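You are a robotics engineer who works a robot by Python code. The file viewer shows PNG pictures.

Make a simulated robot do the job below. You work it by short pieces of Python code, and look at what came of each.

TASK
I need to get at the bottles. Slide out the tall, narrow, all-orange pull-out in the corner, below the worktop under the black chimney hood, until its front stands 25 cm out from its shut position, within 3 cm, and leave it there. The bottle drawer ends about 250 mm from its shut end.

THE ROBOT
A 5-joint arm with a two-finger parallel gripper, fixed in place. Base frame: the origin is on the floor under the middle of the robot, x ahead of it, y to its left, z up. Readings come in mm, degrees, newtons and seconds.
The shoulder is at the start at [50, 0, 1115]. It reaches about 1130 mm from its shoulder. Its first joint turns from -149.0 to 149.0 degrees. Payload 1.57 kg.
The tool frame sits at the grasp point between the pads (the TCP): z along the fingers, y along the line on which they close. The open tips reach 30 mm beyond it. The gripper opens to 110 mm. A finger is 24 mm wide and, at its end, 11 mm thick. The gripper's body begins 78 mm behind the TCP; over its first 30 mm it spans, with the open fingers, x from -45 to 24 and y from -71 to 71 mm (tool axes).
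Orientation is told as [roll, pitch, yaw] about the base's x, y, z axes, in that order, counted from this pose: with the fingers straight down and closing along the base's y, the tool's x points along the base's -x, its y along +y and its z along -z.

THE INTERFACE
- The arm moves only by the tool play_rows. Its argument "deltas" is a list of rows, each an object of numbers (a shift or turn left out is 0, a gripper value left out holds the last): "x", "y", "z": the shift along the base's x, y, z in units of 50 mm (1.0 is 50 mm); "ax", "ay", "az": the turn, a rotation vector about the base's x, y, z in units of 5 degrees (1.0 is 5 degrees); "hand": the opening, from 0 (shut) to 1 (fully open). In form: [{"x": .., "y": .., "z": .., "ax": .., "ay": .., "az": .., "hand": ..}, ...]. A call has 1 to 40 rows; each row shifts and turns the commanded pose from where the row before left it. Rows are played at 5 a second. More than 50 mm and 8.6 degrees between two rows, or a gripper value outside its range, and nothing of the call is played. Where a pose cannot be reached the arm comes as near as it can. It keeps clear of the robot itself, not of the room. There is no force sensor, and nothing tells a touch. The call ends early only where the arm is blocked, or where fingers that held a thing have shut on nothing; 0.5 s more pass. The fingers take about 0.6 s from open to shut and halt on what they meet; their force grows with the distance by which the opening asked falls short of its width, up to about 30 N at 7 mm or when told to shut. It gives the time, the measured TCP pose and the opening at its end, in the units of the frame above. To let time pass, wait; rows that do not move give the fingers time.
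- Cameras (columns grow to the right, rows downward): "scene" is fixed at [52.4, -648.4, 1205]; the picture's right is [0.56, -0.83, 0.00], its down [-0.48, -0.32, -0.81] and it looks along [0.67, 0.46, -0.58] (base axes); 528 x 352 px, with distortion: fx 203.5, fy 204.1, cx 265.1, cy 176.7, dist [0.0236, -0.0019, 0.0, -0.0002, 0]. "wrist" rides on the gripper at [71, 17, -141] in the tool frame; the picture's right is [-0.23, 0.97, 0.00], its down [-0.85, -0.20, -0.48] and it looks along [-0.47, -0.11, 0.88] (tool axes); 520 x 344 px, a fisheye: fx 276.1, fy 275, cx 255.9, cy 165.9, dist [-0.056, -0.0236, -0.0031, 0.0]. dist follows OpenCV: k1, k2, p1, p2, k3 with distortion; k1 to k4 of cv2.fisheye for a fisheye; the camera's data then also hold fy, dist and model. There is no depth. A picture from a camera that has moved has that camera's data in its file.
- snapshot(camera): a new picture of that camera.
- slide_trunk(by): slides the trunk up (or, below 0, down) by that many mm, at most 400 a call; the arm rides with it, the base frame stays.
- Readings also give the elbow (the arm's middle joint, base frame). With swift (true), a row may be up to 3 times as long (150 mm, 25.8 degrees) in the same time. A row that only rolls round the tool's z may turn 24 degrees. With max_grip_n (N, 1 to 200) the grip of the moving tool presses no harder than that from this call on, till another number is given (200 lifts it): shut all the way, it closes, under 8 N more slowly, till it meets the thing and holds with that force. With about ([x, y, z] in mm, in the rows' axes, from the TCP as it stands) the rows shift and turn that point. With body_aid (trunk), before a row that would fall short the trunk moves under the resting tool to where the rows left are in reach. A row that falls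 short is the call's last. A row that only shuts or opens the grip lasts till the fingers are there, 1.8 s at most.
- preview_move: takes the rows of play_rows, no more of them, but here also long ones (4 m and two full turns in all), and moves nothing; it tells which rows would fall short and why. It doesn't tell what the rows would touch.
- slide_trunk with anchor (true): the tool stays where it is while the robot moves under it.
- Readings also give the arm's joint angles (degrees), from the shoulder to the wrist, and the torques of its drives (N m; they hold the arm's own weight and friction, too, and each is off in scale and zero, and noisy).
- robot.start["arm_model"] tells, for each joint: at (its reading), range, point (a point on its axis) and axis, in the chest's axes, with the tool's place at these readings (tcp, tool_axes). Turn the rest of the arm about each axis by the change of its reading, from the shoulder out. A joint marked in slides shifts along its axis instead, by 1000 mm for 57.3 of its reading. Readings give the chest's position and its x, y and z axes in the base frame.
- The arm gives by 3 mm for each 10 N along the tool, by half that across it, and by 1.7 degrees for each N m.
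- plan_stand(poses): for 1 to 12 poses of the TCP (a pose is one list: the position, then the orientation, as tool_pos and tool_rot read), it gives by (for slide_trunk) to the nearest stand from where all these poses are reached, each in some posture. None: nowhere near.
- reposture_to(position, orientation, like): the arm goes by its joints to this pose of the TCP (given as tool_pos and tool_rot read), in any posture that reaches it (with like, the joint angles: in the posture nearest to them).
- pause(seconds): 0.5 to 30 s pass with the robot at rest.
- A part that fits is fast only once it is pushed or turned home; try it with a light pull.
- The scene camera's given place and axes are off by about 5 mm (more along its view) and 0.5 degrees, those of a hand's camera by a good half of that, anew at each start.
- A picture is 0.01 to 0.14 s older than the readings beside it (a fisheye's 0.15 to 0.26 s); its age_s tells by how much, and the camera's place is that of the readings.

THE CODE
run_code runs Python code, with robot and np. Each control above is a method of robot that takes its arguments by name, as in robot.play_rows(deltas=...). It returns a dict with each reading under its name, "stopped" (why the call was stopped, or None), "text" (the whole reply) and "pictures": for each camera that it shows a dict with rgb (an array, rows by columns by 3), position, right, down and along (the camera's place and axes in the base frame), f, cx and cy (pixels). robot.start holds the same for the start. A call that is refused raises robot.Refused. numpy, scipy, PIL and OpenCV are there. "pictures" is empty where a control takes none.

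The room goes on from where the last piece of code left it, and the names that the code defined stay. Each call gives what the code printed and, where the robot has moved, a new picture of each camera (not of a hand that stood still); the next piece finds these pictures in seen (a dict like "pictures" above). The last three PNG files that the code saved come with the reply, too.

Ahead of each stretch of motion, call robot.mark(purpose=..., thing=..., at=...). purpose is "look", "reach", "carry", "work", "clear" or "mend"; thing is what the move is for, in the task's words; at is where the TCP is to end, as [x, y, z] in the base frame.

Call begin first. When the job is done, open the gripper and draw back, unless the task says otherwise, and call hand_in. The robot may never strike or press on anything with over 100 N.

Request:
begin()

```text
The code runs in /workdir/runs/start0.
time_s: 0.0
tool_pos: [619.5, -234.7, 877.5]
tool_rot: [-0.1, 0.0, 0.0]
grip_width: 110.1
joint angles: [22.3, 0.0, 0.0, 5.5, 0.0, -90.0, -22.3]
joint torques: [-0.07, 0.05, 0.13, -0.33, -0.01, -0.01, 0.01]
elbow: [529.1, -196.5, 1116.0]
trunk travel left (down, up): [-610.0, 360.0]
chest position: [-0.2, 0.5, 1115.4]
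chest axes: [[1.0, -0.0002, 0.0], [0.0002, 1.0, 0.0], [0.0, 0.0, 1.0]]
at 0 s; pictures: scene, wrist
```

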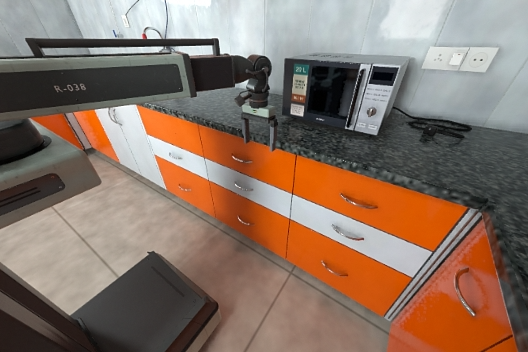

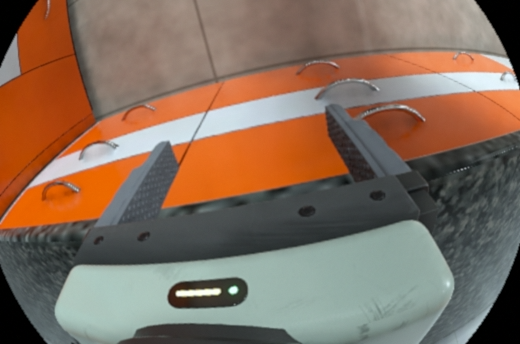

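```python
import json
from PIL import Image
s=robot.start
for k,v in s.items():
    if k!='pictures': print(k, v)
for c,p in s['pictures'].items():
    print(c,{k:v for k,v in p.items() if k!='rgb'})
    im=Image.fromarray(p['rgb']); im.resize((im.width*3,im.height*3),Image.LANCZOS).save(f'{c}0.png')
```

```text
stopped None
text time_s: 0.0
tool_pos: [619.5, -234.7, 877.5]
tool_rot: [-0.1, 0.0, 0.0]
grip_width: 110.1
joint angles: [22.3, 0.0, 0.0, 5.5, 0.0, -90.0, -22.3]
joint torques: [-0.07, 0.05, 0.13, -0.33, -0.01, -0.01, 0.01]
elbow: [529.1, -196.5, 1116.0]
trunk travel left (down, up): [-610.0, 360.0]
chest position: [-0.2, 0.5, 1115.4]
chest axes: [[1.0, -0.0002, 0.0], [0.0002, 1.0, 0.0], [0.0, 0.0, 1.0]]
time_s 0.0
tool_pos [619.5, -234.7, 877.5]
tool_rot [-0.1, 0.0, 0.0]
grip_width 110.1
joint angles [22.3, 0.0, 0.0, 5.5, 0.0, -90.0, -22.3]
joint torques [-0.07, 0.05, 0.13, -0.33, -0.01, -0.01, 0.01]
elbow [529.1, -196.5, 1116.0]
trunk travel left (down, up) [-610.0, 360.0]
chest position [-0.2, 0.5, 1115.4]
chest axes [[1.0, -0.0002, 0.0], [0.0002, 1.0, 0.0], [0.0, 0.0, 1.0]]
arm_model {'at': [22.29, 0.01, 0.0, 5.51, 0.0, -89.98, -22.29], 'range': [[-147.0, 147.0], [0.0, 0.0], [0.0, 0.0], [0.0, 22.0], [-164.0, 164.0], [-115.0, 115.0], [-172.0, 172.0]], 'point': [[50.0, 0.0, -109.8], [49.9, 0.0, 0.2], [420.1, -151.7, 0.2], [527.6, -195.8, 0.2], [527.6, -195.8, 0.2], [620.1, -233.7, 0.2], [620.1, -233.7, -64.8]], 'axis': [[0.0, 0.0, -1.0], [0.0, 0.0, 0.0], [0.0, 0.0, 0.0], [0.9253, -0.3793, 0.0001], [0.9253, -0.3793, 0.0001], [-0.3793, -0.9253, 0.0], [0.0004, -0.0002, -1.0]], 'slides': [False, False, False, True, False, False, False], 'tcp': [620.2, -233.7, -237.8], 'tool_axes': [[-1.0, 0.0001, -0.0004], [0.0001, 1.0, -0.0002], [0.0004, -0.0002, -1.0]]}
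scene {'position': array([  52.4, -648.4, 1205. ]), 'right': array([ 0.5606, -0.8281,  0.    ]), 'down': array([-0.4798, -0.3248, -0.815 ]), 'along': array([ 0.6749,  0.4569, -0.5794]), 'f': 203.5, 'cx': 265.1, 'cy': 176.7, 'fy': 204.1, 'dist': array([ 0.0236, -0.0019,  0.    , -0.0002,  0.    ]), 'model': 'radial', 'age_s': 0.024}
wrist {'position': array([ 550. , -218. , 1016.2]), 'right': array([2.270e-01, 9.739e-01, 3.000e-04]), 'down': array([ 0.8552, -0.1996,  0.4782]), 'along': array([ 0.4658, -0.1083, -0.8782]), 'f': 276.1, 'cx': 255.9, 'cy': 165.9, 'fy': 275.0, 'dist': array([-0.056 , -0.0236, -0.0031,  0.    ]), 'model': 'fisheye', 'age_s': 0.172}
at 0 s; pictures: scene0.png, wrist0.png
```

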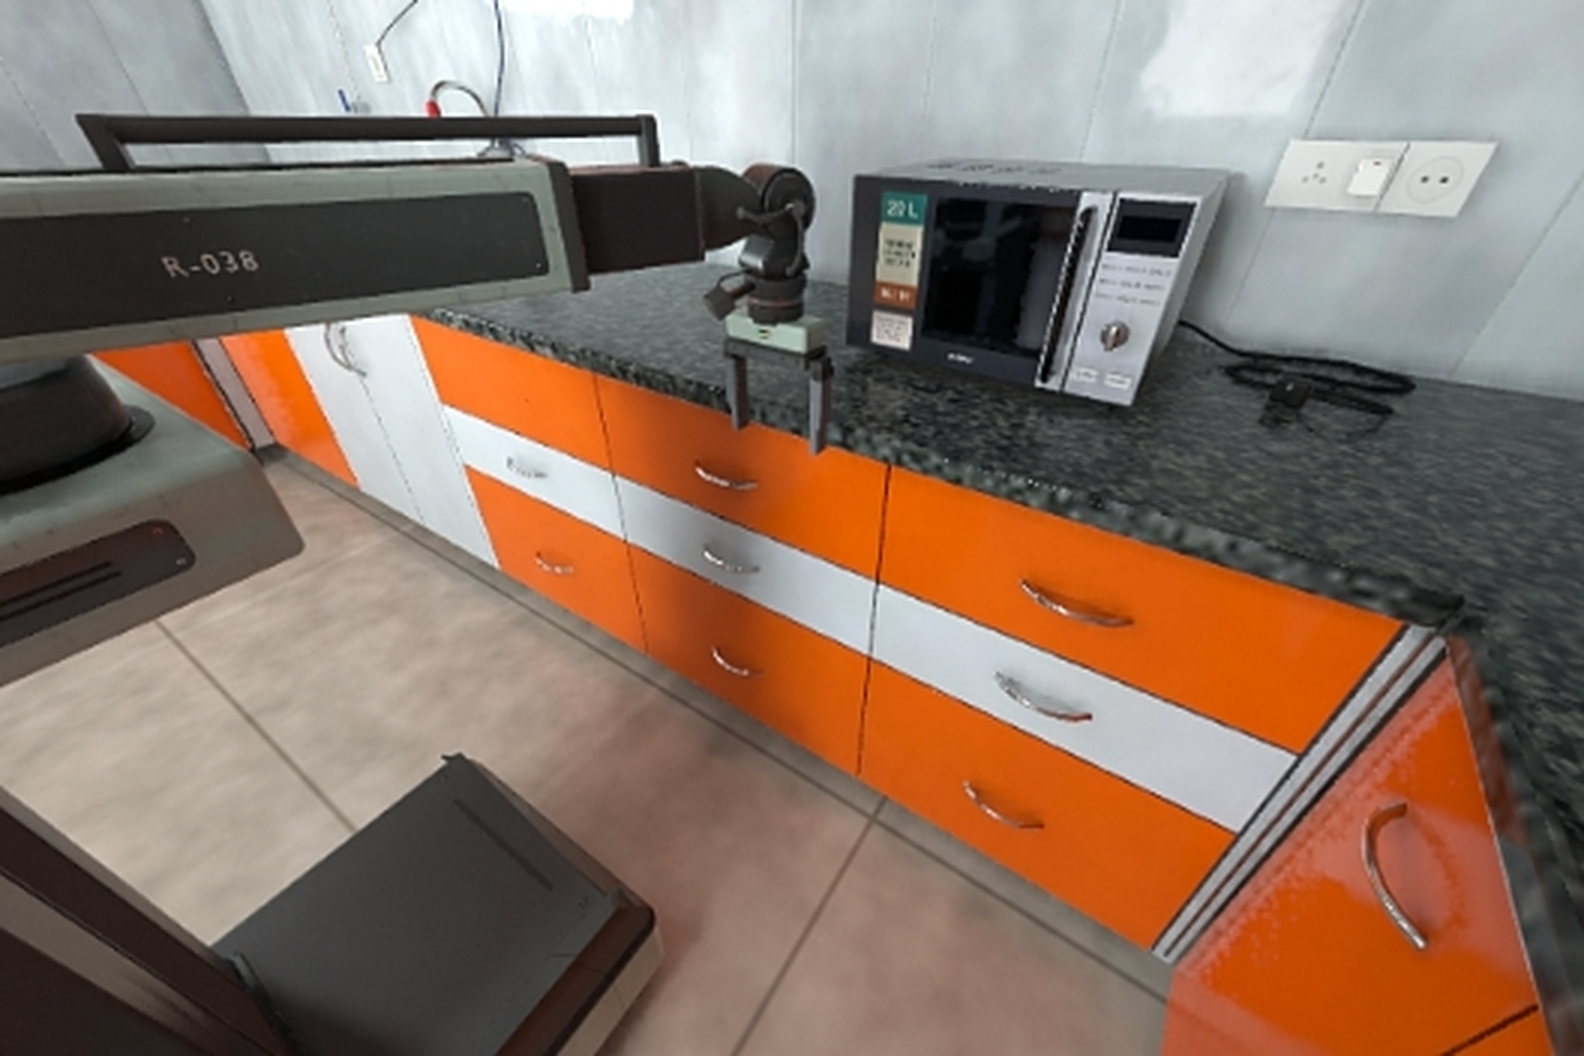

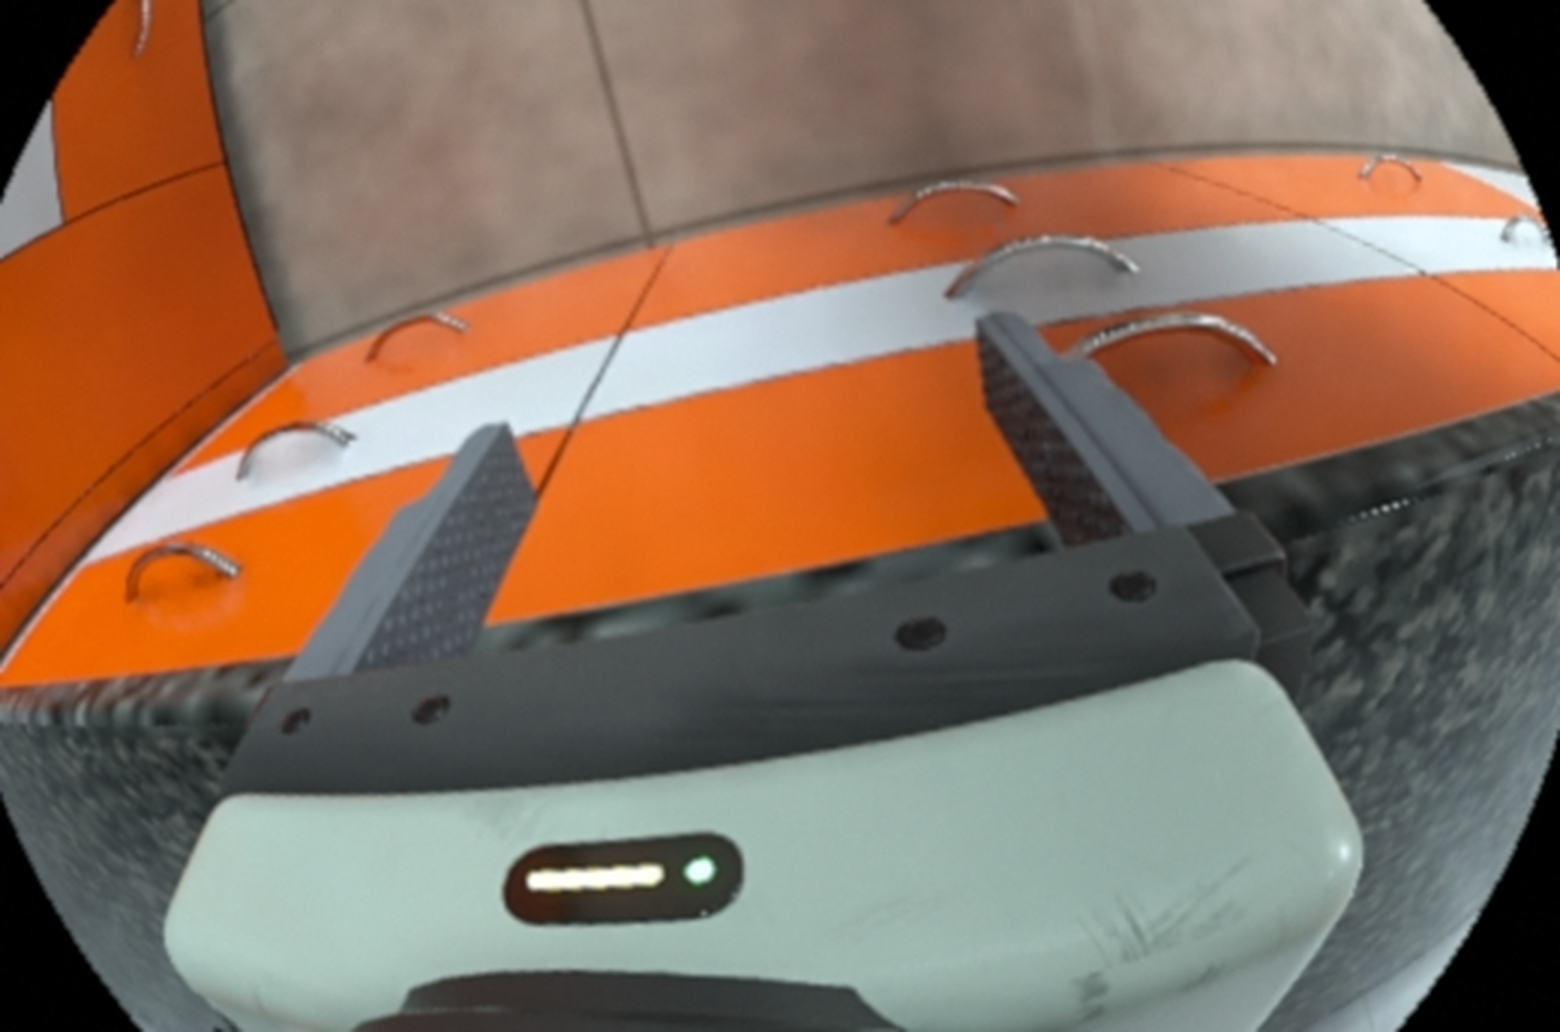

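```python
import cv2
from scipy.spatial.transform import Rotation as Rot
np.set_printoptions(precision=1,suppress=True)
def Kof(p): return np.array([[p['f'],0,p['cx']],[0,p.get('fy',p['f']),p['cy']],[0,0,1.]])
def ray(p,u,v):
    pt=np.array([[[u,v]]],float)
    if p['model']=='fisheye': n=cv2.fisheye.undistortPoints(pt,Kof(p),np.array(p['dist'],float))[0,0]
    else: n=cv2.undistortPointsIter(pt,Kof(p),np.array(p['dist'],float),None,None,(3,100,1e-9))[0,0]
    d=n[0]*p['right']+n[1]*p['down']+p['along']
    return np.array(p['position'],float),d/np.linalg.norm(d)
def proj(p,P):
    P=np.atleast_2d(np.array(P,float))-p['position']
    c=np.stack([P@p['right'],P@p['down'],P@p['along']],1)
    if p['model']=='fisheye':
        r=np.hypot(c[:,0],c[:,1]);th=np.arctan2(r,c[:,2]);k=p['dist']
        td=th*(1+k[0]*th**2+k[1]*th**4+k[2]*th**6+k[3]*th**8)
        return np.stack([p['cx']+p['f']*td*c[:,0]/r,p['cy']+p['fy']*td*c[:,1]/r],1)
    return cv2.projectPoints(c,np.zeros(3),np.zeros(3),Kof(p),np.array(p['dist'],float))[0][:,0]
def hit(p,u,v,ax,val):
    o,d=ray(p,u,v);return o+d*(val-o[ax])/d[ax]
def tri(rs):
    A=np.zeros((3,3));b=np.zeros(3)
    for o,d in rs:
        M=np.eye(3)-np.outer(d,d);A+=M;b+=M@o
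    P=np.linalg.solve(A,b)
    return P,[round(float(np.linalg.norm(np.cross(P-o,d))),1) for o,d in rs]
S0=s['pictures']['scene'];W0=s['pictures']['wrist']
def z3(u,v): return ((u+.5)/3-.5,(v+.5)/3-.5)
pairs={'R top L':((1022,585),(238,572)),'R top R':((1130,622),(130,600)),'R mid L':((998,675),(352,440)),'R mid R':((1090,717),(242,478)),'R bot L':((966,785),(466,328)),'R bot R':((1042,826),(370,360)),
'M top L':((696,465),(1275,362)),'M mid L':((705,548),(1137,270)),'M mid R':((758,570),(950,295)),'M bot L':((714,650),(1017,203)),'M bot R':((756,674),(893,222)),'seam bot':((860,775),(670,247))}
for k,(a,b) in pairs.items(): print(k,*tri([ray(S0,*z3(*a)),ray(W0,*z3(*b))]))
def crop(p,box,sc,name):
    im=Image.fromarray(p['rgb']).crop(box);im.resize((im.width*sc,im.height*sc),Image.BICUBIC).save(name)
crop(S0,(368,180,528,352),7,'c1.png');crop(W0,(0,0,150,250),5,'c2.png')
```

```text
R top L [ 694.5 -553.5  705.6] [1.3, 1.3]
R top R [ 695.  -676.4  707.5] [2.3, 2.3]
R mid L [ 692.9 -553.5  540.5] [3.4, 3.4]
R mid R [ 694.7 -676.7  537.4] [2.8, 2.8]
R bot L [ 689.8 -552.8  280.3] [1.1, 1.1]
R bot R [ 691.1 -674.4  277.4] [2.5, 2.5]
M top L [697.4 -10.7 705.5] [0.3, 0.3]
M mid L [696.8 -10.5 533.7] [0.2, 0.2]
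M mid R [ 688.8 -139.5  546.4] [0.8, 0.8]
M bot L [689.9 -15.2 278.5] [2.2, 2.2]
M bot R [ 684.3 -132.4  286.9] [5.7, 5.7]
seam bot [ 692.2 -361.   137.9] [2.2, 2.2]
at 0 s; pictures: c1.png, c2.png
```

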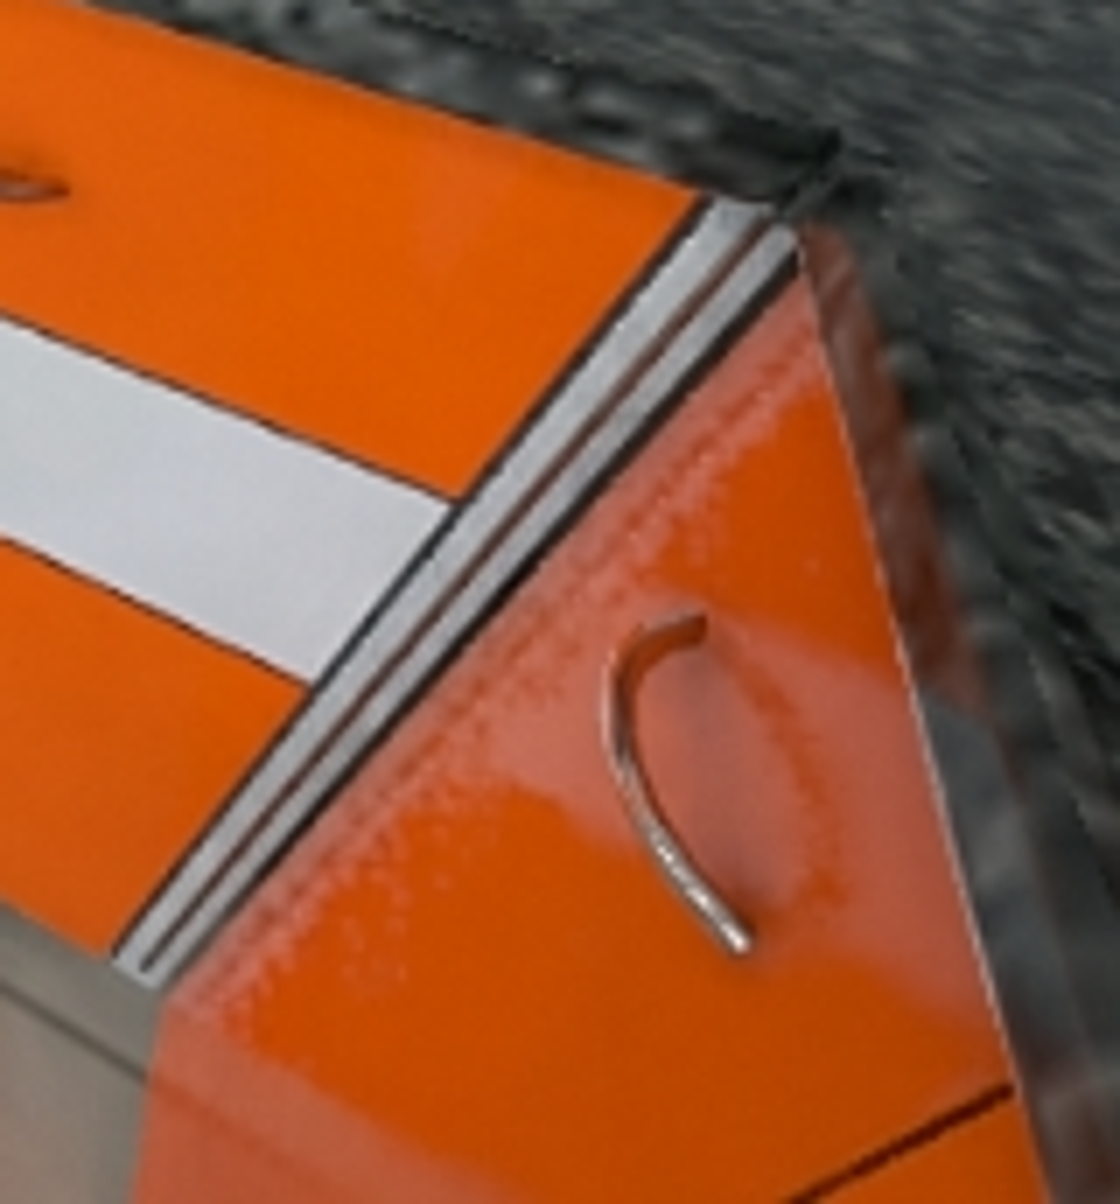

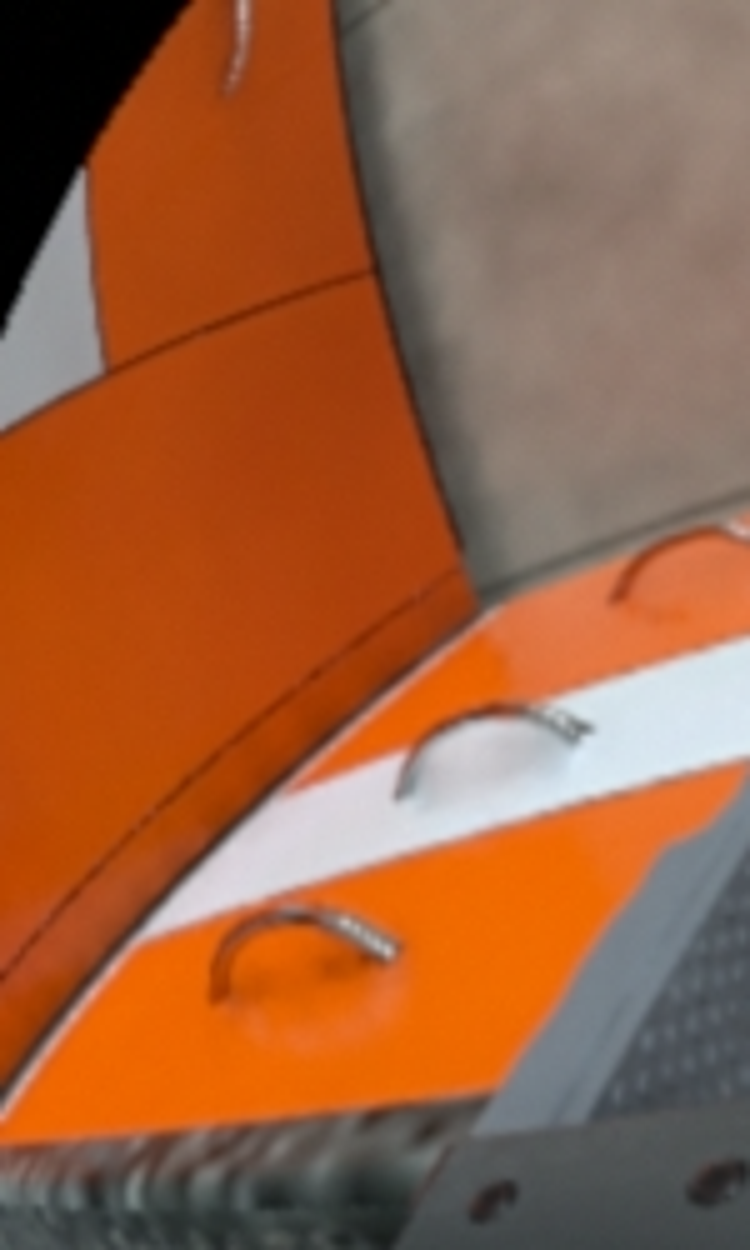

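```python
def c1(u,v): return (368+(u+.5)/7-.5,180+(v+.5)/7-.5)
def c2(u,v): return ((u+.5)/5-.5,(v+.5)/5-.5)
for k,a in {'drawer edge top':(700,195),'drawer edge bot':(110,955),'line top':(770,218),'line bot':(148,968),'strip top':(795,250),'strip bot':(160,985),'orange top':(803,275),'orange bot':(163,1005),'worktop corner':(840,135)}.items():
    print(k,hit(S0,*c1(*a),0,694))
for Y in (-880,-900,-920,-940):
    print(Y)
    for k,a in {'h far':(702,627),'h near':(745,945),'seam top':(1012,1088),'seam low':(790,1200),'orange top':(803,275),'orange bot':(163,1005),'bot edge':(132,1200),'top edge':(900,640)}.items():
        print('  S',k,hit(S0,*c1(*a),1,Y))
    for k,a in {'seam bot':(375,270),'seam mid':(107,372),'seam hi':(0,433),'refl?':(462,567),'refl2':(0,980),'corner':(480,608),'bot edge':(333,0),'hand':(230,95)}.items():
        print('  W',k,hit(W0,*c2(*a),1,Y))
```

```text
drawer edge top [ 694.  -870.5  814.9]
drawer edge bot [ 694.  -871.6  131.4]
line top [ 694.  -890.8  814.2]
line bot [ 694.  -890.7  141.3]
strip top [ 694.  -902.4  804. ]
strip bot [ 694.  -900.7  131.1]
orange top [ 694.  -908.9  794.5]
orange bot [ 694.  -908.3  112.1]
worktop corner [ 694.  -890.7  855.6]
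-880
  S h far [ 526.4 -880.   763.1]
  S h near [ 418.  -880.   761.8]
  S seam top [ 350.8 -880.   840.3]
  S seam low [ 352.3 -880.   764.5]
  S orange top [ 622.8 -880.   840.1]
  S orange bot [ 624.1 -880.   231.3]
  S bot edge [ 520.2 -880.   224.2]
  S top edge [ 466.7 -880.   841.7]
  W seam bot [ 386.9 -880.   144.9]
  W seam mid [ 387.5 -880.   470.6]
  W seam hi [ 389.  -880.   583.2]
  W refl? [ 644.4 -880.   148.7]
  W refl2 [ 647.8 -880.   716.6]
  W corner [ 681.3 -880.   145.1]
  W bot edge [ 120.2 -880.   142. ]
  W hand [ 203.4 -880.   295.8]
-900
  S h far [ 567.4 -900.   725. ]
  S h near [ 449.6 -900.   723.5]
  S seam top [ 376.6 -900.   808.8]
  S seam low [ 378.2 -900.   726.5]
  S orange top [ 672.  -900.   808.6]
  S orange bot [ 673.4 -900.   147.2]
  S bot edge [ 560.6 -900.   139.5]
  S top edge [ 502.5 -900.   810.3]
  W seam bot [ 382.  -900.   118.5]
  W seam mid [ 382.6 -900.   454.2]
  W seam hi [ 384.1 -900.   570.1]
  W refl? [ 647.3 -900.   122.4]
  W refl2 [ 650.7 -900.   707.6]
  W corner [ 685.3 -900.   118.8]
  W bot edge [ 107.2 -900.   115.6]
  W hand [ 193. -900.  274.]
-920
  S h far [ 608.3 -920.   686.8]
  S h near [ 481.2 -920.   685.3]
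  S seam top [ 402.3 -920.   777.3]
  S seam low [ 404.1 -920.   688.4]
  S orange top [ 721.3 -920.   777. ]
  S orange bot [ 722.8 -920.    63.1]
  S bot edge [ 601.  -920.    54.8]
  S top edge [ 538.3 -920.   779. ]
  W seam bot [ 377.  -920.    92.2]
  W seam mid [ 377.7 -920.   437.7]
  W seam hi [ 379.2 -920.   557.1]
  W refl? [ 650.2 -920.    96.2]
  W refl2 [ 653.7 -920.   698.5]
  W corner [ 689.2 -920.    92.5]
  W bot edge [  94.3 -920.    89.2]
  W hand [ 182.5 -920.   252.2]
-940
  S h far [ 649.2 -940.   648.6]
  S h near [ 512.7 -940.   647. ]
  S seam top [ 428.1 -940.   745.8]
  S seam low [ 430.  -940.   650.4]
  S orange top [ 770.6 -940.   745.5]
  S orange bot [ 772.2 -940.   -21. ]
  S bot edge [ 641.4 -940.   -29.9]
  S top edge [ 574.1 -940.   747.6]
  W seam bot [ 372.1 -940.    65.9]
  W seam mid [ 372.8 -940.   421.2]
  W seam hi [ 374.4 -940.   544. ]
  W refl? [ 653. -940.   70.]
  W refl2 [ 656.7 -940.   689.5]
  W corner [ 693.2 -940.    66.2]
  W bot edge [  81.3 -940.    62.8]
  W hand [ 172.  -940.   230.5]
at 0 s; pictures: none, as the robot has not moved
```

```python
for a in [(702,627),(660,640),(625,675),(615,720),(628,780),(660,845),(700,900),(745,945)]:
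    print(a,hit(S0,*c1(*a),2,722))
def Rtool(rot): return Rot.from_euler('xyz',rot,degrees=True).as_matrix()@np.diag([-1,1,-1.])
L=237.8
p0=np.array(s['tool_pos']);w0=p0+[0,0,L]
w1=np.array([511,-530,w0[2]])
def ease(t): return t*t*(3-2*t)
N=18;rows=[];prev=p0.copy();pa=0
for i in range(1,N+1):
    t=ease(i/N);a=-90*t
    w=w0+(w1-w0)*t
    p=w+L*Rtool([a,0,0])[:,2]
    d=(p-prev)/50
    rows.append(dict(x=d[0],y=d[1],z=d[2],ax=(a-pa)/5,hand=1-0.45*t));prev=p;pa=a
print(prev,max(np.linalg.norm([r['x'],r['y'],r['z']]) for r in rows),max(abs(r['ax'])*5 for r in rows))
print(robot.preview_move(deltas=rows)['text'])
print(robot.plan_stand(poses=[[511,-768,722,-90,0,0],[511,-866,722,-90,0,0],[511,-616,722,-90,0,0],[511,-530,722,-90,0,0]])['text'])
```

```text
(702, 627) [ 570.5 -901.6  722. ]
(660, 640) [ 556.1 -889.2  722. ]
(625, 675) [ 533.5 -878.5  722. ]
(615, 720) [ 512.3 -874.7  722. ]
(628, 780) [ 490.4 -876.7  722. ]
(660, 845) [ 471.5 -883.2  722. ]
(700, 900) [ 458.7 -891.5  722. ]
(745, 945) [ 450.9 -900.8  722. ]
[ 511.  -767.8 1115.3] 1.0550065272557696 7.46913580246914
every row is in reach
by: None
at 0 s; pictures: scene, wrist
```

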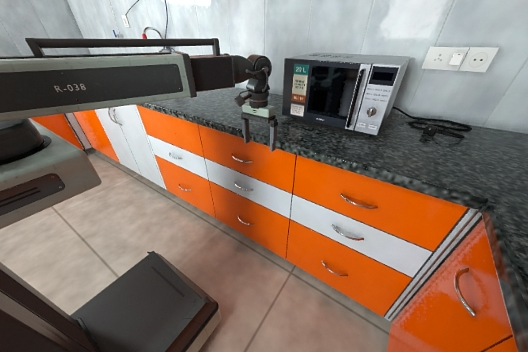

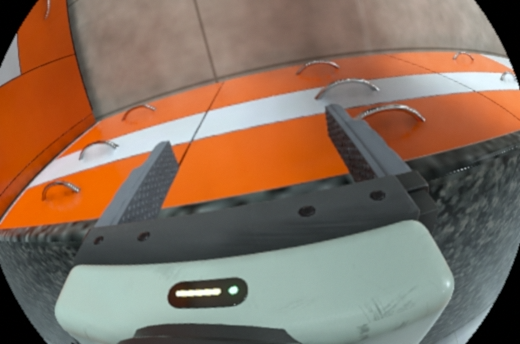

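```python
for y in (-768,-866,-616,-560,-530):
    for rot in ([-90,0,0],[90,0,180]):
        print(y,rot,[robot.plan_stand(poses=[[511,y,z]+rot])['text'] for z in (722,715,1115)])
print(robot.preview_move(deltas=rows+[dict(y=-1),dict(y=-1)]+[dict(y=1)]*7)['text'])
print(robot.preview_move(deltas=rows+[dict(z=-0.2)]*8+[dict(z=-313/50)])['text'])
```

```text
-768 [-90, 0, 0] ['by: None', 'by: -400.0', 'by: 0.0']
-768 [90, 0, 180] ['by: None', 'by: -400.0', 'by: 0.0']
-866 [-90, 0, 0] ['by: None', 'by: -400.0', 'by: 0.0']
-866 [90, 0, 180] ['by: None', 'by: -400.0', 'by: 0.0']
-616 [-90, 0, 0] ['by: None', 'by: -400.0', 'by: 0.0']
-616 [90, 0, 180] ['by: None', 'by: -400.0', 'by: 0.0']
-560 [-90, 0, 0] ['by: None', 'by: -400.0', 'by: 0.0']
-560 [90, 0, 180] ['by: None', 'by: -400.0', 'by: 0.0']
-530 [-90, 0, 0] ['by: None', 'by: -400.0', 'by: 0.0']
-530 [90, 0, 180] ['by: None', 'by: -400.0', 'by: 0.0']
every row is in reach
would fall short: row 19, 20, 21, 22, 23, 24, 25, 26, 27 (row 19: the arm can't take that pose from this posture; short by 9.0 mm and 0.0 degrees; no clear posture reaches the last pose from here; with body_aid the robot looks for a place from which the rows are in reach)
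at 0 s; pictures: scene, wrist
```

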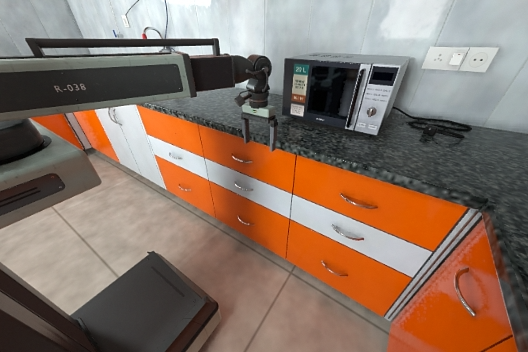

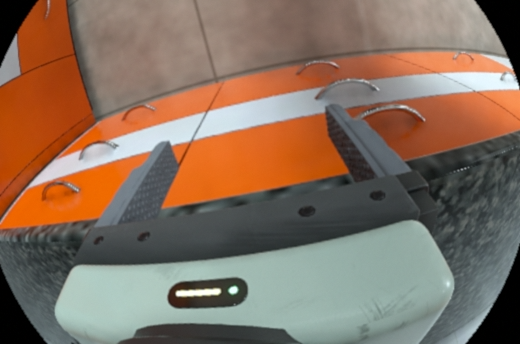

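```python
w1=np.array([511,-785+L,w0[2]])
N=20;rows=[];prev=p0.copy();pa=0
for i in range(1,N+1):
    t=ease(i/N);a=-90*t
    p=w0+(w1-w0)*t+L*Rtool([a,0,0])[:,2]
    d=(p-prev)/50
    rows.append(dict(x=d[0],y=d[1],z=d[2],ax=(a-pa)/5,hand=1-0.5*t));prev=p;pa=a
print(max(np.linalg.norm([r['x'],r['y'],r['z']]) for r in rows))
pv=robot.preview_move(deltas=rows)['text'];print(pv)
assert 'every row' in pv
robot.mark(purpose='reach',thing='handle of the orange bottle pull-out',at=[511,-785,722])
r1=robot.play_rows(deltas=rows);print(r1['text'])
if r1['stopped'] is None and np.linalg.norm(np.array(r1['tool_pos'])-prev)<10:
    r2=robot.slide_trunk(by=722-r1['tool_pos'][2]);print(r2['text'])
for c,p in r1['pictures'].items():
    crop(p,(0,0,p['rgb'].shape[1],p['rgb'].shape[0]),2,f'{c}1.png')
```

```text
0.9725308482797305
every row is in reach
time_s: 1.7
tool_pos: [601.2, -360.7, 886.8]
tool_rot: [-16.7, 0.0, 0.0]
grip_width: 98.0
joint angles: [28.0, 0.0, 0.0, 5.9, -14.8, -82.2, -27.0]
joint torques: [0.19, 0.03, 0.14, -0.22, -0.42, 0.2, 0.03]
elbow: [511.3, -246.1, 1115.3]
out of reach, approached as far as the arm can: row 6 (row 6: the arm can't take that pose from this posture; short by 21.0 mm and 3.0 degrees)
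joints allow a turn about the tool's z of: [200.0, -140.0]
trunk travel left (down, up): [-610.0, 360.0]
chest position: [-0.2, 0.5, 1115.4]
chest axes: [[1.0, -0.0002, -0.0001], [0.0002, 1.0, 0.0], [0.0001, 0.0, 1.0]]
at 2 s; pictures: scene, wrist
```

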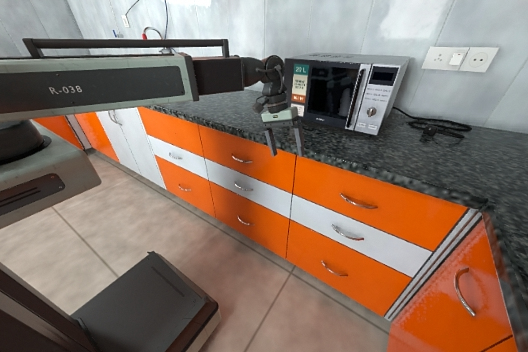

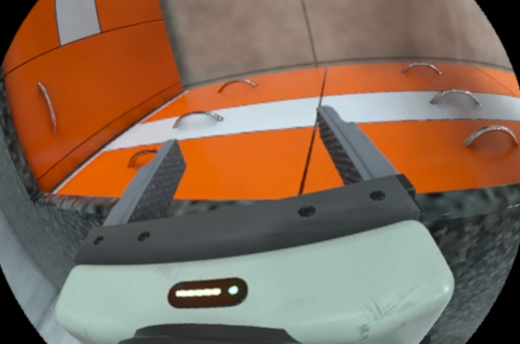

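```python
W1=seen['wrist'];S1=seen['scene']
crop(W1,(0,40,120,200),7,'c2.png')
am=s['arm_model']
def fk(q,chest=(0,0,1115.4)):
    P=np.array(am['tcp']);A=np.array(am['tool_axes']).T
    for i in range(6,-1,-1):
        ax=np.array(am['axis'][i]);dq=q[i]-am['at'][i]
        if np.linalg.norm(ax)<.5: continue
        if am['slides'][i]: P=P+ax*dq/57.3*1000
        else:
            R=Rot.from_rotvec(ax*np.radians(dq)).as_matrix();c=np.array(am['point'][i]);P=c+R@(P-c);A=R@A
    return P+chest,A
from scipy.optimize import least_squares
def ik(P,rot,q0,chest=(0,0,1115.4)):
    idx=[0,3,4,5,6]
    def f(x):
        q=np.zeros(7);q[idx]=x;p,A=fk(q,chest)
        return np.r_[p-P,200*Rot.from_matrix(A@Rtool(rot).T).as_rotvec()]
    o=least_squares(f,np.array(q0)[idx]);q=np.zeros(7);q[idx]=o.x;return q,o.fun
q0=np.array(r1['joint angles']);print(fk(q0)[0])
q1,e=ik([511,-785,1115.5],[-90,0,0],q0);print(q1,e)
for t in np.linspace(0,1,9): print(fk(q0+(q1-q0)*t)[0])
for dz in (-3,-2,-1.5,-1,-.5,.5,1,1.5,2,3):
    print(dz,robot.preview_move(deltas=[dict(z=dz/50)])['text'][:130])
```

```text
[ 600.3 -360.8  887.6]
[ 49.9   0.    0.   11.2 -90.  -40.1  -0. ] [-0.  0.  0.  0.  0.  0.]
[ 600.3 -360.8  887.6]
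[ 593.1 -433.4  904.1]
[ 582.4 -501.8  927.4]
[ 569.6 -564.7  956. ]
[ 556.  -621.1  988.3]
[ 542.7 -671.  1022.4]
[ 530.5 -714.5 1056.2]
[ 519.9 -752.1 1087.9]
[ 511.  -785.  1115.5]
-3 every row is in reach
-2 every row is in reach
-1.5 every row is in reach
-1 every row is in reach
-0.5 every row is in reach
0.5 every row is in reach
1 every row is in reach
1.5 every row is in reach
2 would fall short: row 1 (row 1: the arm can't take that pose from this posture; short by 3.0 mm and 0.0 degrees; no clear posture 
3 would fall short: row 1 (row 1: the arm can't take that pose from this posture; short by 4.0 mm and 0.0 degrees; no clear posture
at 2 s; pictures: scene, wrist, c2.png
```

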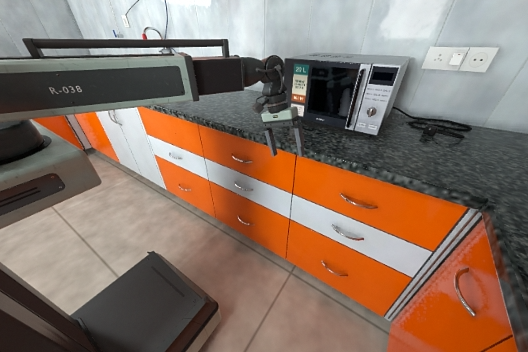

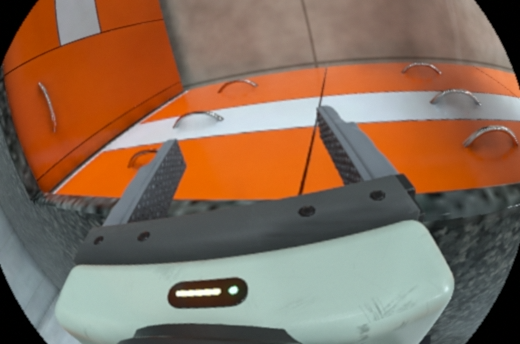

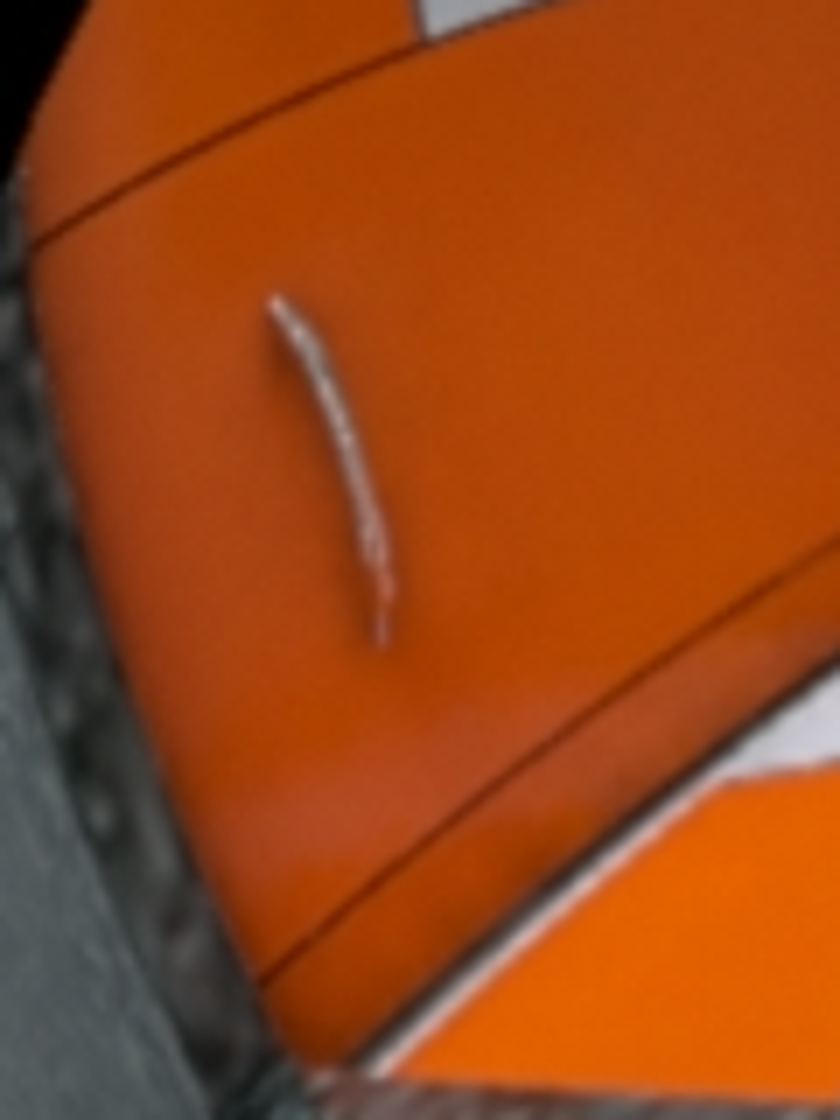

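```python
def c3(u,v): return ((u+.5)/7-.5,40+(v+.5)/7-.5)
Hn,e1=tri([ray(S0,*c1(745,945)),ray(W1,*c3(274,300))]);Hf,e2=tri([ray(S0,*c1(702,627)),ray(W1,*c3(382,645))])
print(Hn,e1,Hf,e2, tri([ray(S0,*c1(1012,1088)),ray(W1,*c3(32,248))]))
H=(Hn+Hf)/2;print(H)
assert abs(H[2]-722)<12 and abs(H[1]+901)<15
robot.mark(purpose='reach',thing='handle of the orange bottle pull-out',at=[511,-785,float(H[2])])
r2=robot.reposture_to(position=[511,-785,1115.0],orientation=[-90,0,0],like=[float(v) for v in q1]);print(r2['text'])
if r2['stopped'] is None and np.linalg.norm(np.array(r2['tool_pos'])-[511,-785,1115])<10:
    r3=robot.slide_trunk(by=max(-400,float(H[2]-r2['tool_pos'][2])));print(r3['text'])
```

```text
[ 452.8 -902.   718.8] [0.7, 0.7] [ 581.5 -907.   714.3] [1.9, 1.9] (array([ 379.9, -902.1,  814.9]), [7.1, 7.1])
[ 517.1 -904.5  716.5]
time_s: 3.8
tool_pos: [510.2, -785.3, 1116.2]
tool_rot: [-89.5, -0.2, 0.0]
grip_width: 98.0
joint angles: [49.9, 0.0, 0.0, 11.2, -89.3, -40.1, -0.3]
joint torques: [0.34, 0.04, 0.12, -0.16, -0.93, 0.09, 0.02]
elbow: [448.3, -471.7, 1114.9]
trunk travel left (down, up): [-610.0, 360.0]
chest position: [-0.5, -0.2, 1116.3]
chest axes: [[1.0, -0.0002, 0.0001], [0.0002, 1.0, 0.0], [-0.0001, 0.0, 1.0]]
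time_s: 8.7
tool_pos: [511.3, -786.0, 715.5]
tool_rot: [-89.8, 0.1, -0.1]
grip_width: 98.0
joint angles: [49.9, 0.0, 0.0, 11.2, -89.9, -40.1, -0.2]
joint torques: [-0.1, 0.05, 0.13, -0.28, -0.82, 0.0, -0.04]
elbow: [447.4, -471.2, 713.7]
trunk travel left (down, up): [-211.0, 759.0]
chest position: [-0.0, -0.4, 715.2]
chest axes: [[1.0, -0.0001, 0.0], [0.0001, 1.0, 0.0], [0.0, 0.0, 1.0]]
at 9 s; pictures: scene, wrist
```

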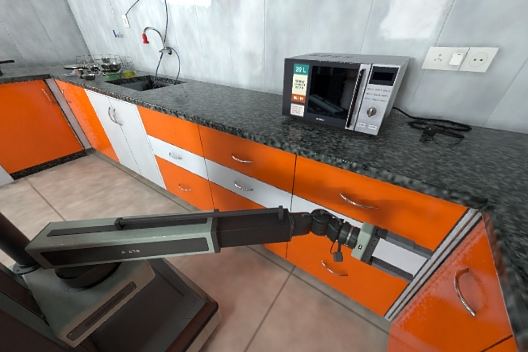

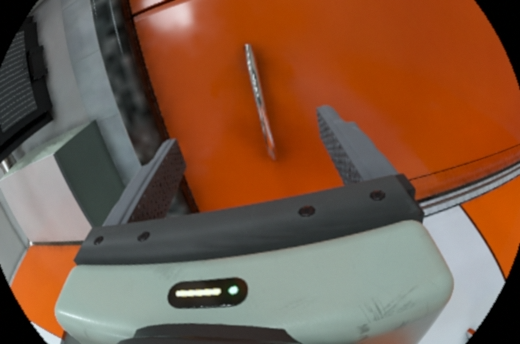

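```python
W2=seen['wrist'];S2=seen['scene']
print({k:v for k,v in W2.items() if k!='rgb'})
crop(W2,(200,25,320,175),7,'c2.png');crop(W2,(0,0,520,344),3,'w2.png');crop(S2,(435,255,505,330),14,'c1.png')
```

```text
{'position': array([ 440.7, -645.4,  697.9]), 'right': array([ 0.2,  0. , -1. ]), 'down': array([0.9, 0.5, 0.2]), 'along': array([ 0.5, -0.9,  0.1]), 'f': 276.1, 'cx': 255.9, 'cy': 165.9, 'fy': 275.0, 'dist': array([-0.1, -0. , -0. ,  0. ]), 'model': 'fisheye', 'age_s': 0.181}
at 9 s; pictures: c2.png, w2.png, c1.png
```

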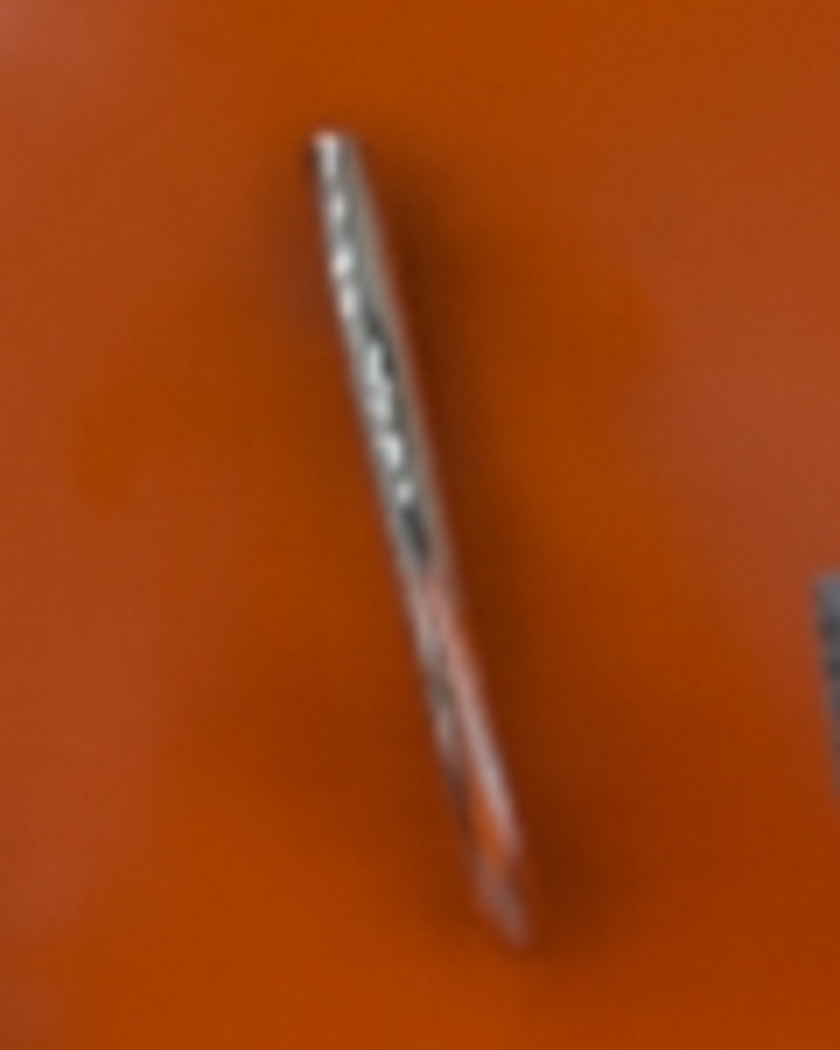

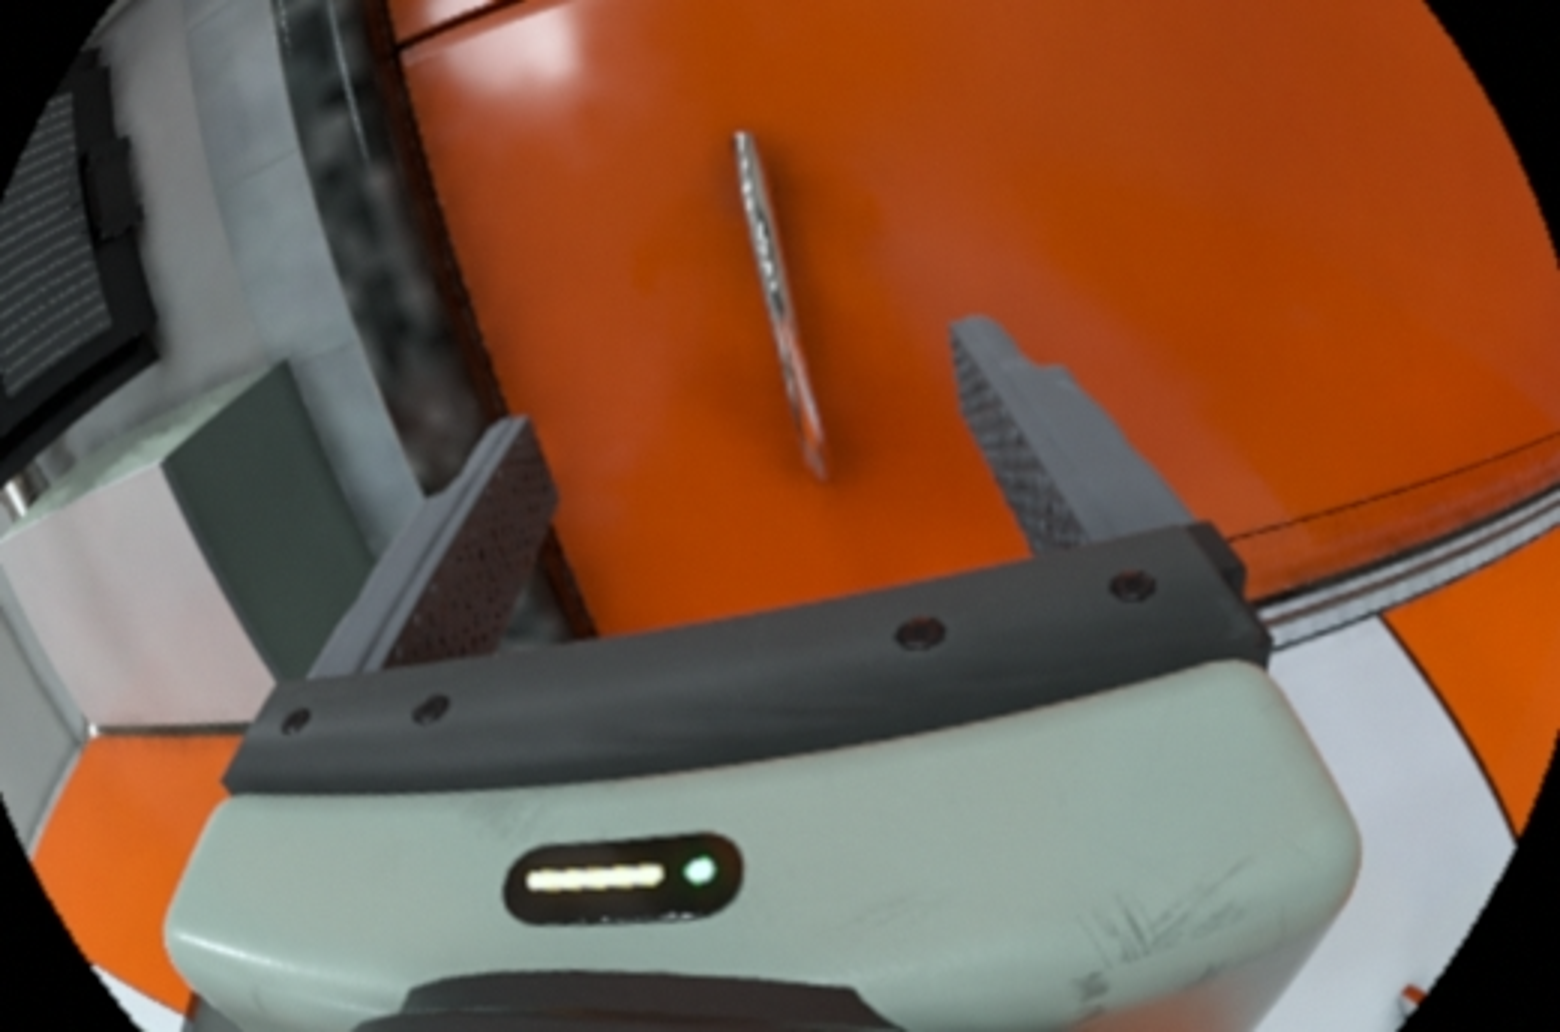

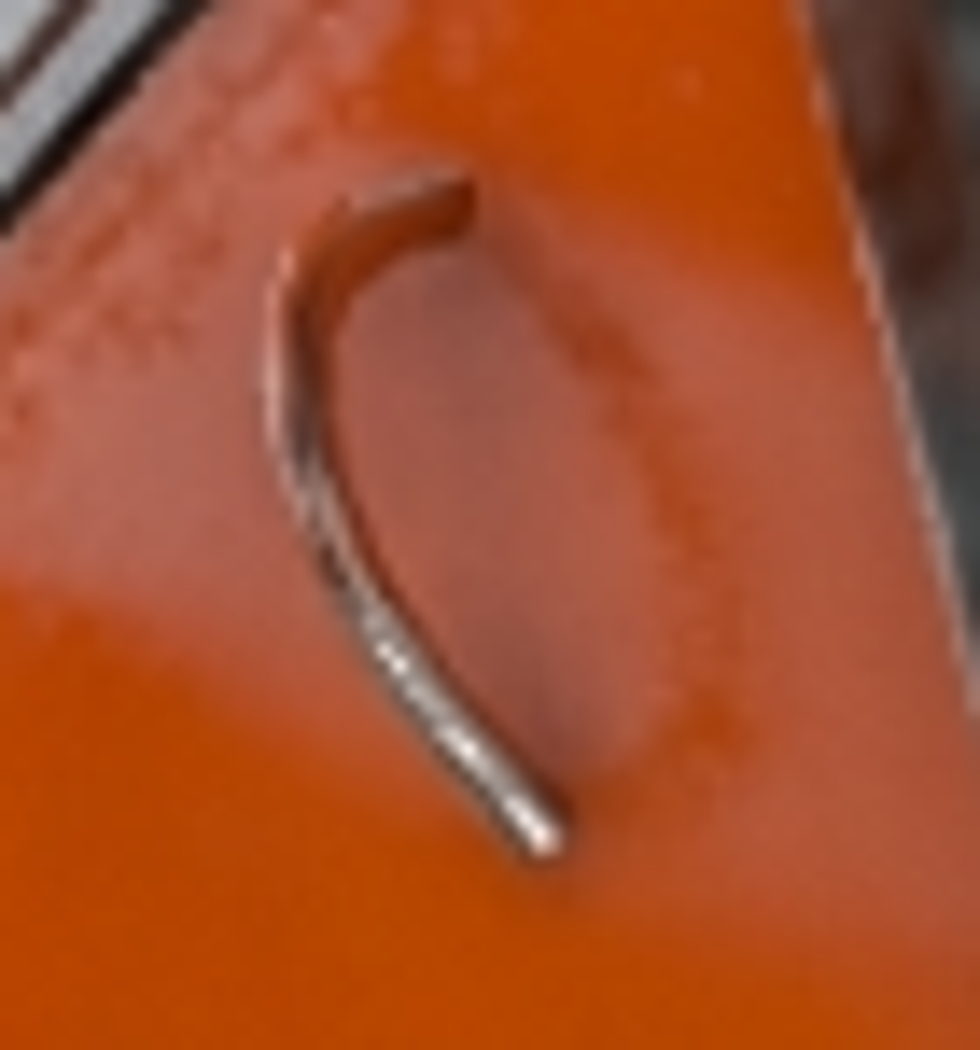

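```python
def c4(u,v): return (200+(u+.5)/7-.5,25+(v+.5)/7-.5)
def c5(u,v): return (435+(u+.5)/14-.5,255+(v+.5)/14-.5)
for nm,a,b,c in [('near',(550,850),(272,296),(333,135)),('far',(468,205),(382,645),(515,935))]:
    A,B,C=ray(S2,*c5(*a)),ray(W1,*c3(*b)),ray(W2,*c4(*c))
    print(nm,tri([A,B,C]),tri([A,C]),tri([B,C]))
print('seam top',tri([ray(S0,*c1(1012,1088)),ray(W2,*z3(398,47))]))
for a in [(468,205),(380,225),(315,290),(298,380),(315,490),(370,620),(450,735),(550,850)]: print(hit(S2,*c5(*a),2,716))
print('far seam',hit(W2,*z3(1300,520),1,-903),'near seam',hit(W2,*z3(460,22),1,-903))
print(robot.preview_move(deltas=[dict(y=-.4)]*4+[dict(y=.25)]*26)['text'])
for dz in (-4,-3,-2.5,-2,2,2.5,3,4):
    print(dz,robot.preview_move(deltas=[dict(z=dz/50)])['text'][:110])
```

```text
near (array([ 452.4, -905.7,  713. ]), [3.5, 4.2, 4.7]) (array([ 454.5, -905.6,  710.3]), [3.2, 3.2]) (array([ 450.4, -918.7,  709.5]), [2.2, 2.2])
far (array([ 580.7, -909.9,  711.9]), [2.9, 3.2, 4.1]) (array([ 578.2, -907.6,  711.4]), [2.9, 2.9]) (array([ 583. , -920.7,  709.8]), [0.8, 0.8])
seam top (array([ 383.1, -902.4,  806.6]), [3.7, 3.7])
[ 577.  -904.9  716. ]
[ 563.4 -892.   716. ]
[ 542.1 -881.8  716. ]
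[ 520.7 -878.3  716. ]
[ 499.6 -879.3  716. ]
[ 479.4 -884.8  716. ]
[ 465.5 -893.2  716. ]
[ 454.  -903.5  716. ]
far seam [ 641.2 -903.   505. ] near seam [ 386.5 -903.   785.8]
every row is in reach
-4 every row is in reach
-3 every row is in reach
-2.5 every row is in reach
-2 every row is in reach
2 every row is in reach
2.5 every row is in reach
3 every row is in reach
4 would fall short: row 1 (row 1: the arm can't take that pose from this posture; short by 3.0 mm and 0.0 degree
at 9 s; pictures: scene, wrist
```

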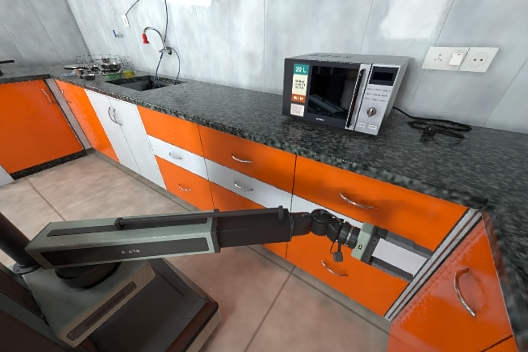

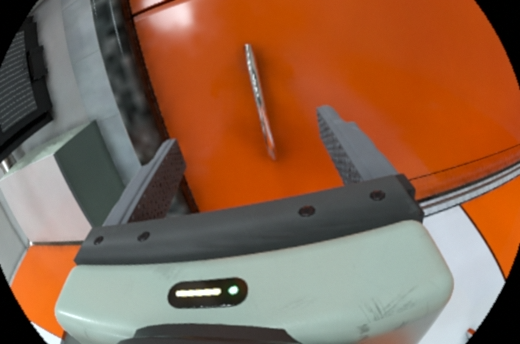

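```python
from PIL import ImageDraw
def overlay(p,box,sc,pts,name):
    im=Image.fromarray(p['rgb']).crop(box);im=im.resize((im.width*sc,im.height*sc),Image.BICUBIC);d=ImageDraw.Draw(im)
    for u,v in proj(p,pts):
        x=(u+.5-box[0])*sc;y=(v+.5-box[1])*sc;d.ellipse([x-3,y-3,x+3,y+3],fill=(0,255,0))
    im.save(name)
T=np.array(r3['tool_pos']);A=Rtool(r3['tool_rot'])
tips=[T+A@np.array([x,y,30]) for x in (-12,12) for y in (-49,49)]
overlay(W2,(140,80,370,200),6,tips,'w2.png');overlay(S2,(330,200,450,300),10,tips,'c1.png')
views=[(S0,0),(W0,1),(W1,1),(W2,1)]
obs={k:{0:z3(*a),1:z3(*b)} for k,(a,b) in pairs.items()}
obs['near']={0:c5(550,850),2:c3(272,296),3:c4(333,135)}
obs['far']={0:c5(468,205),2:c3(382,645),3:c4(515,935)}
obs['seamtop']={0:c1(1012,1088),3:z3(398,47)}
obs['white corner']={1:c2(0,433),2:c3(425,43)}
del obs['white corner']
crop(W1,(0,0,520,344),3,'w1.png')
```

```text
at 9 s; pictures: w2.png, c1.png, w1.png
```

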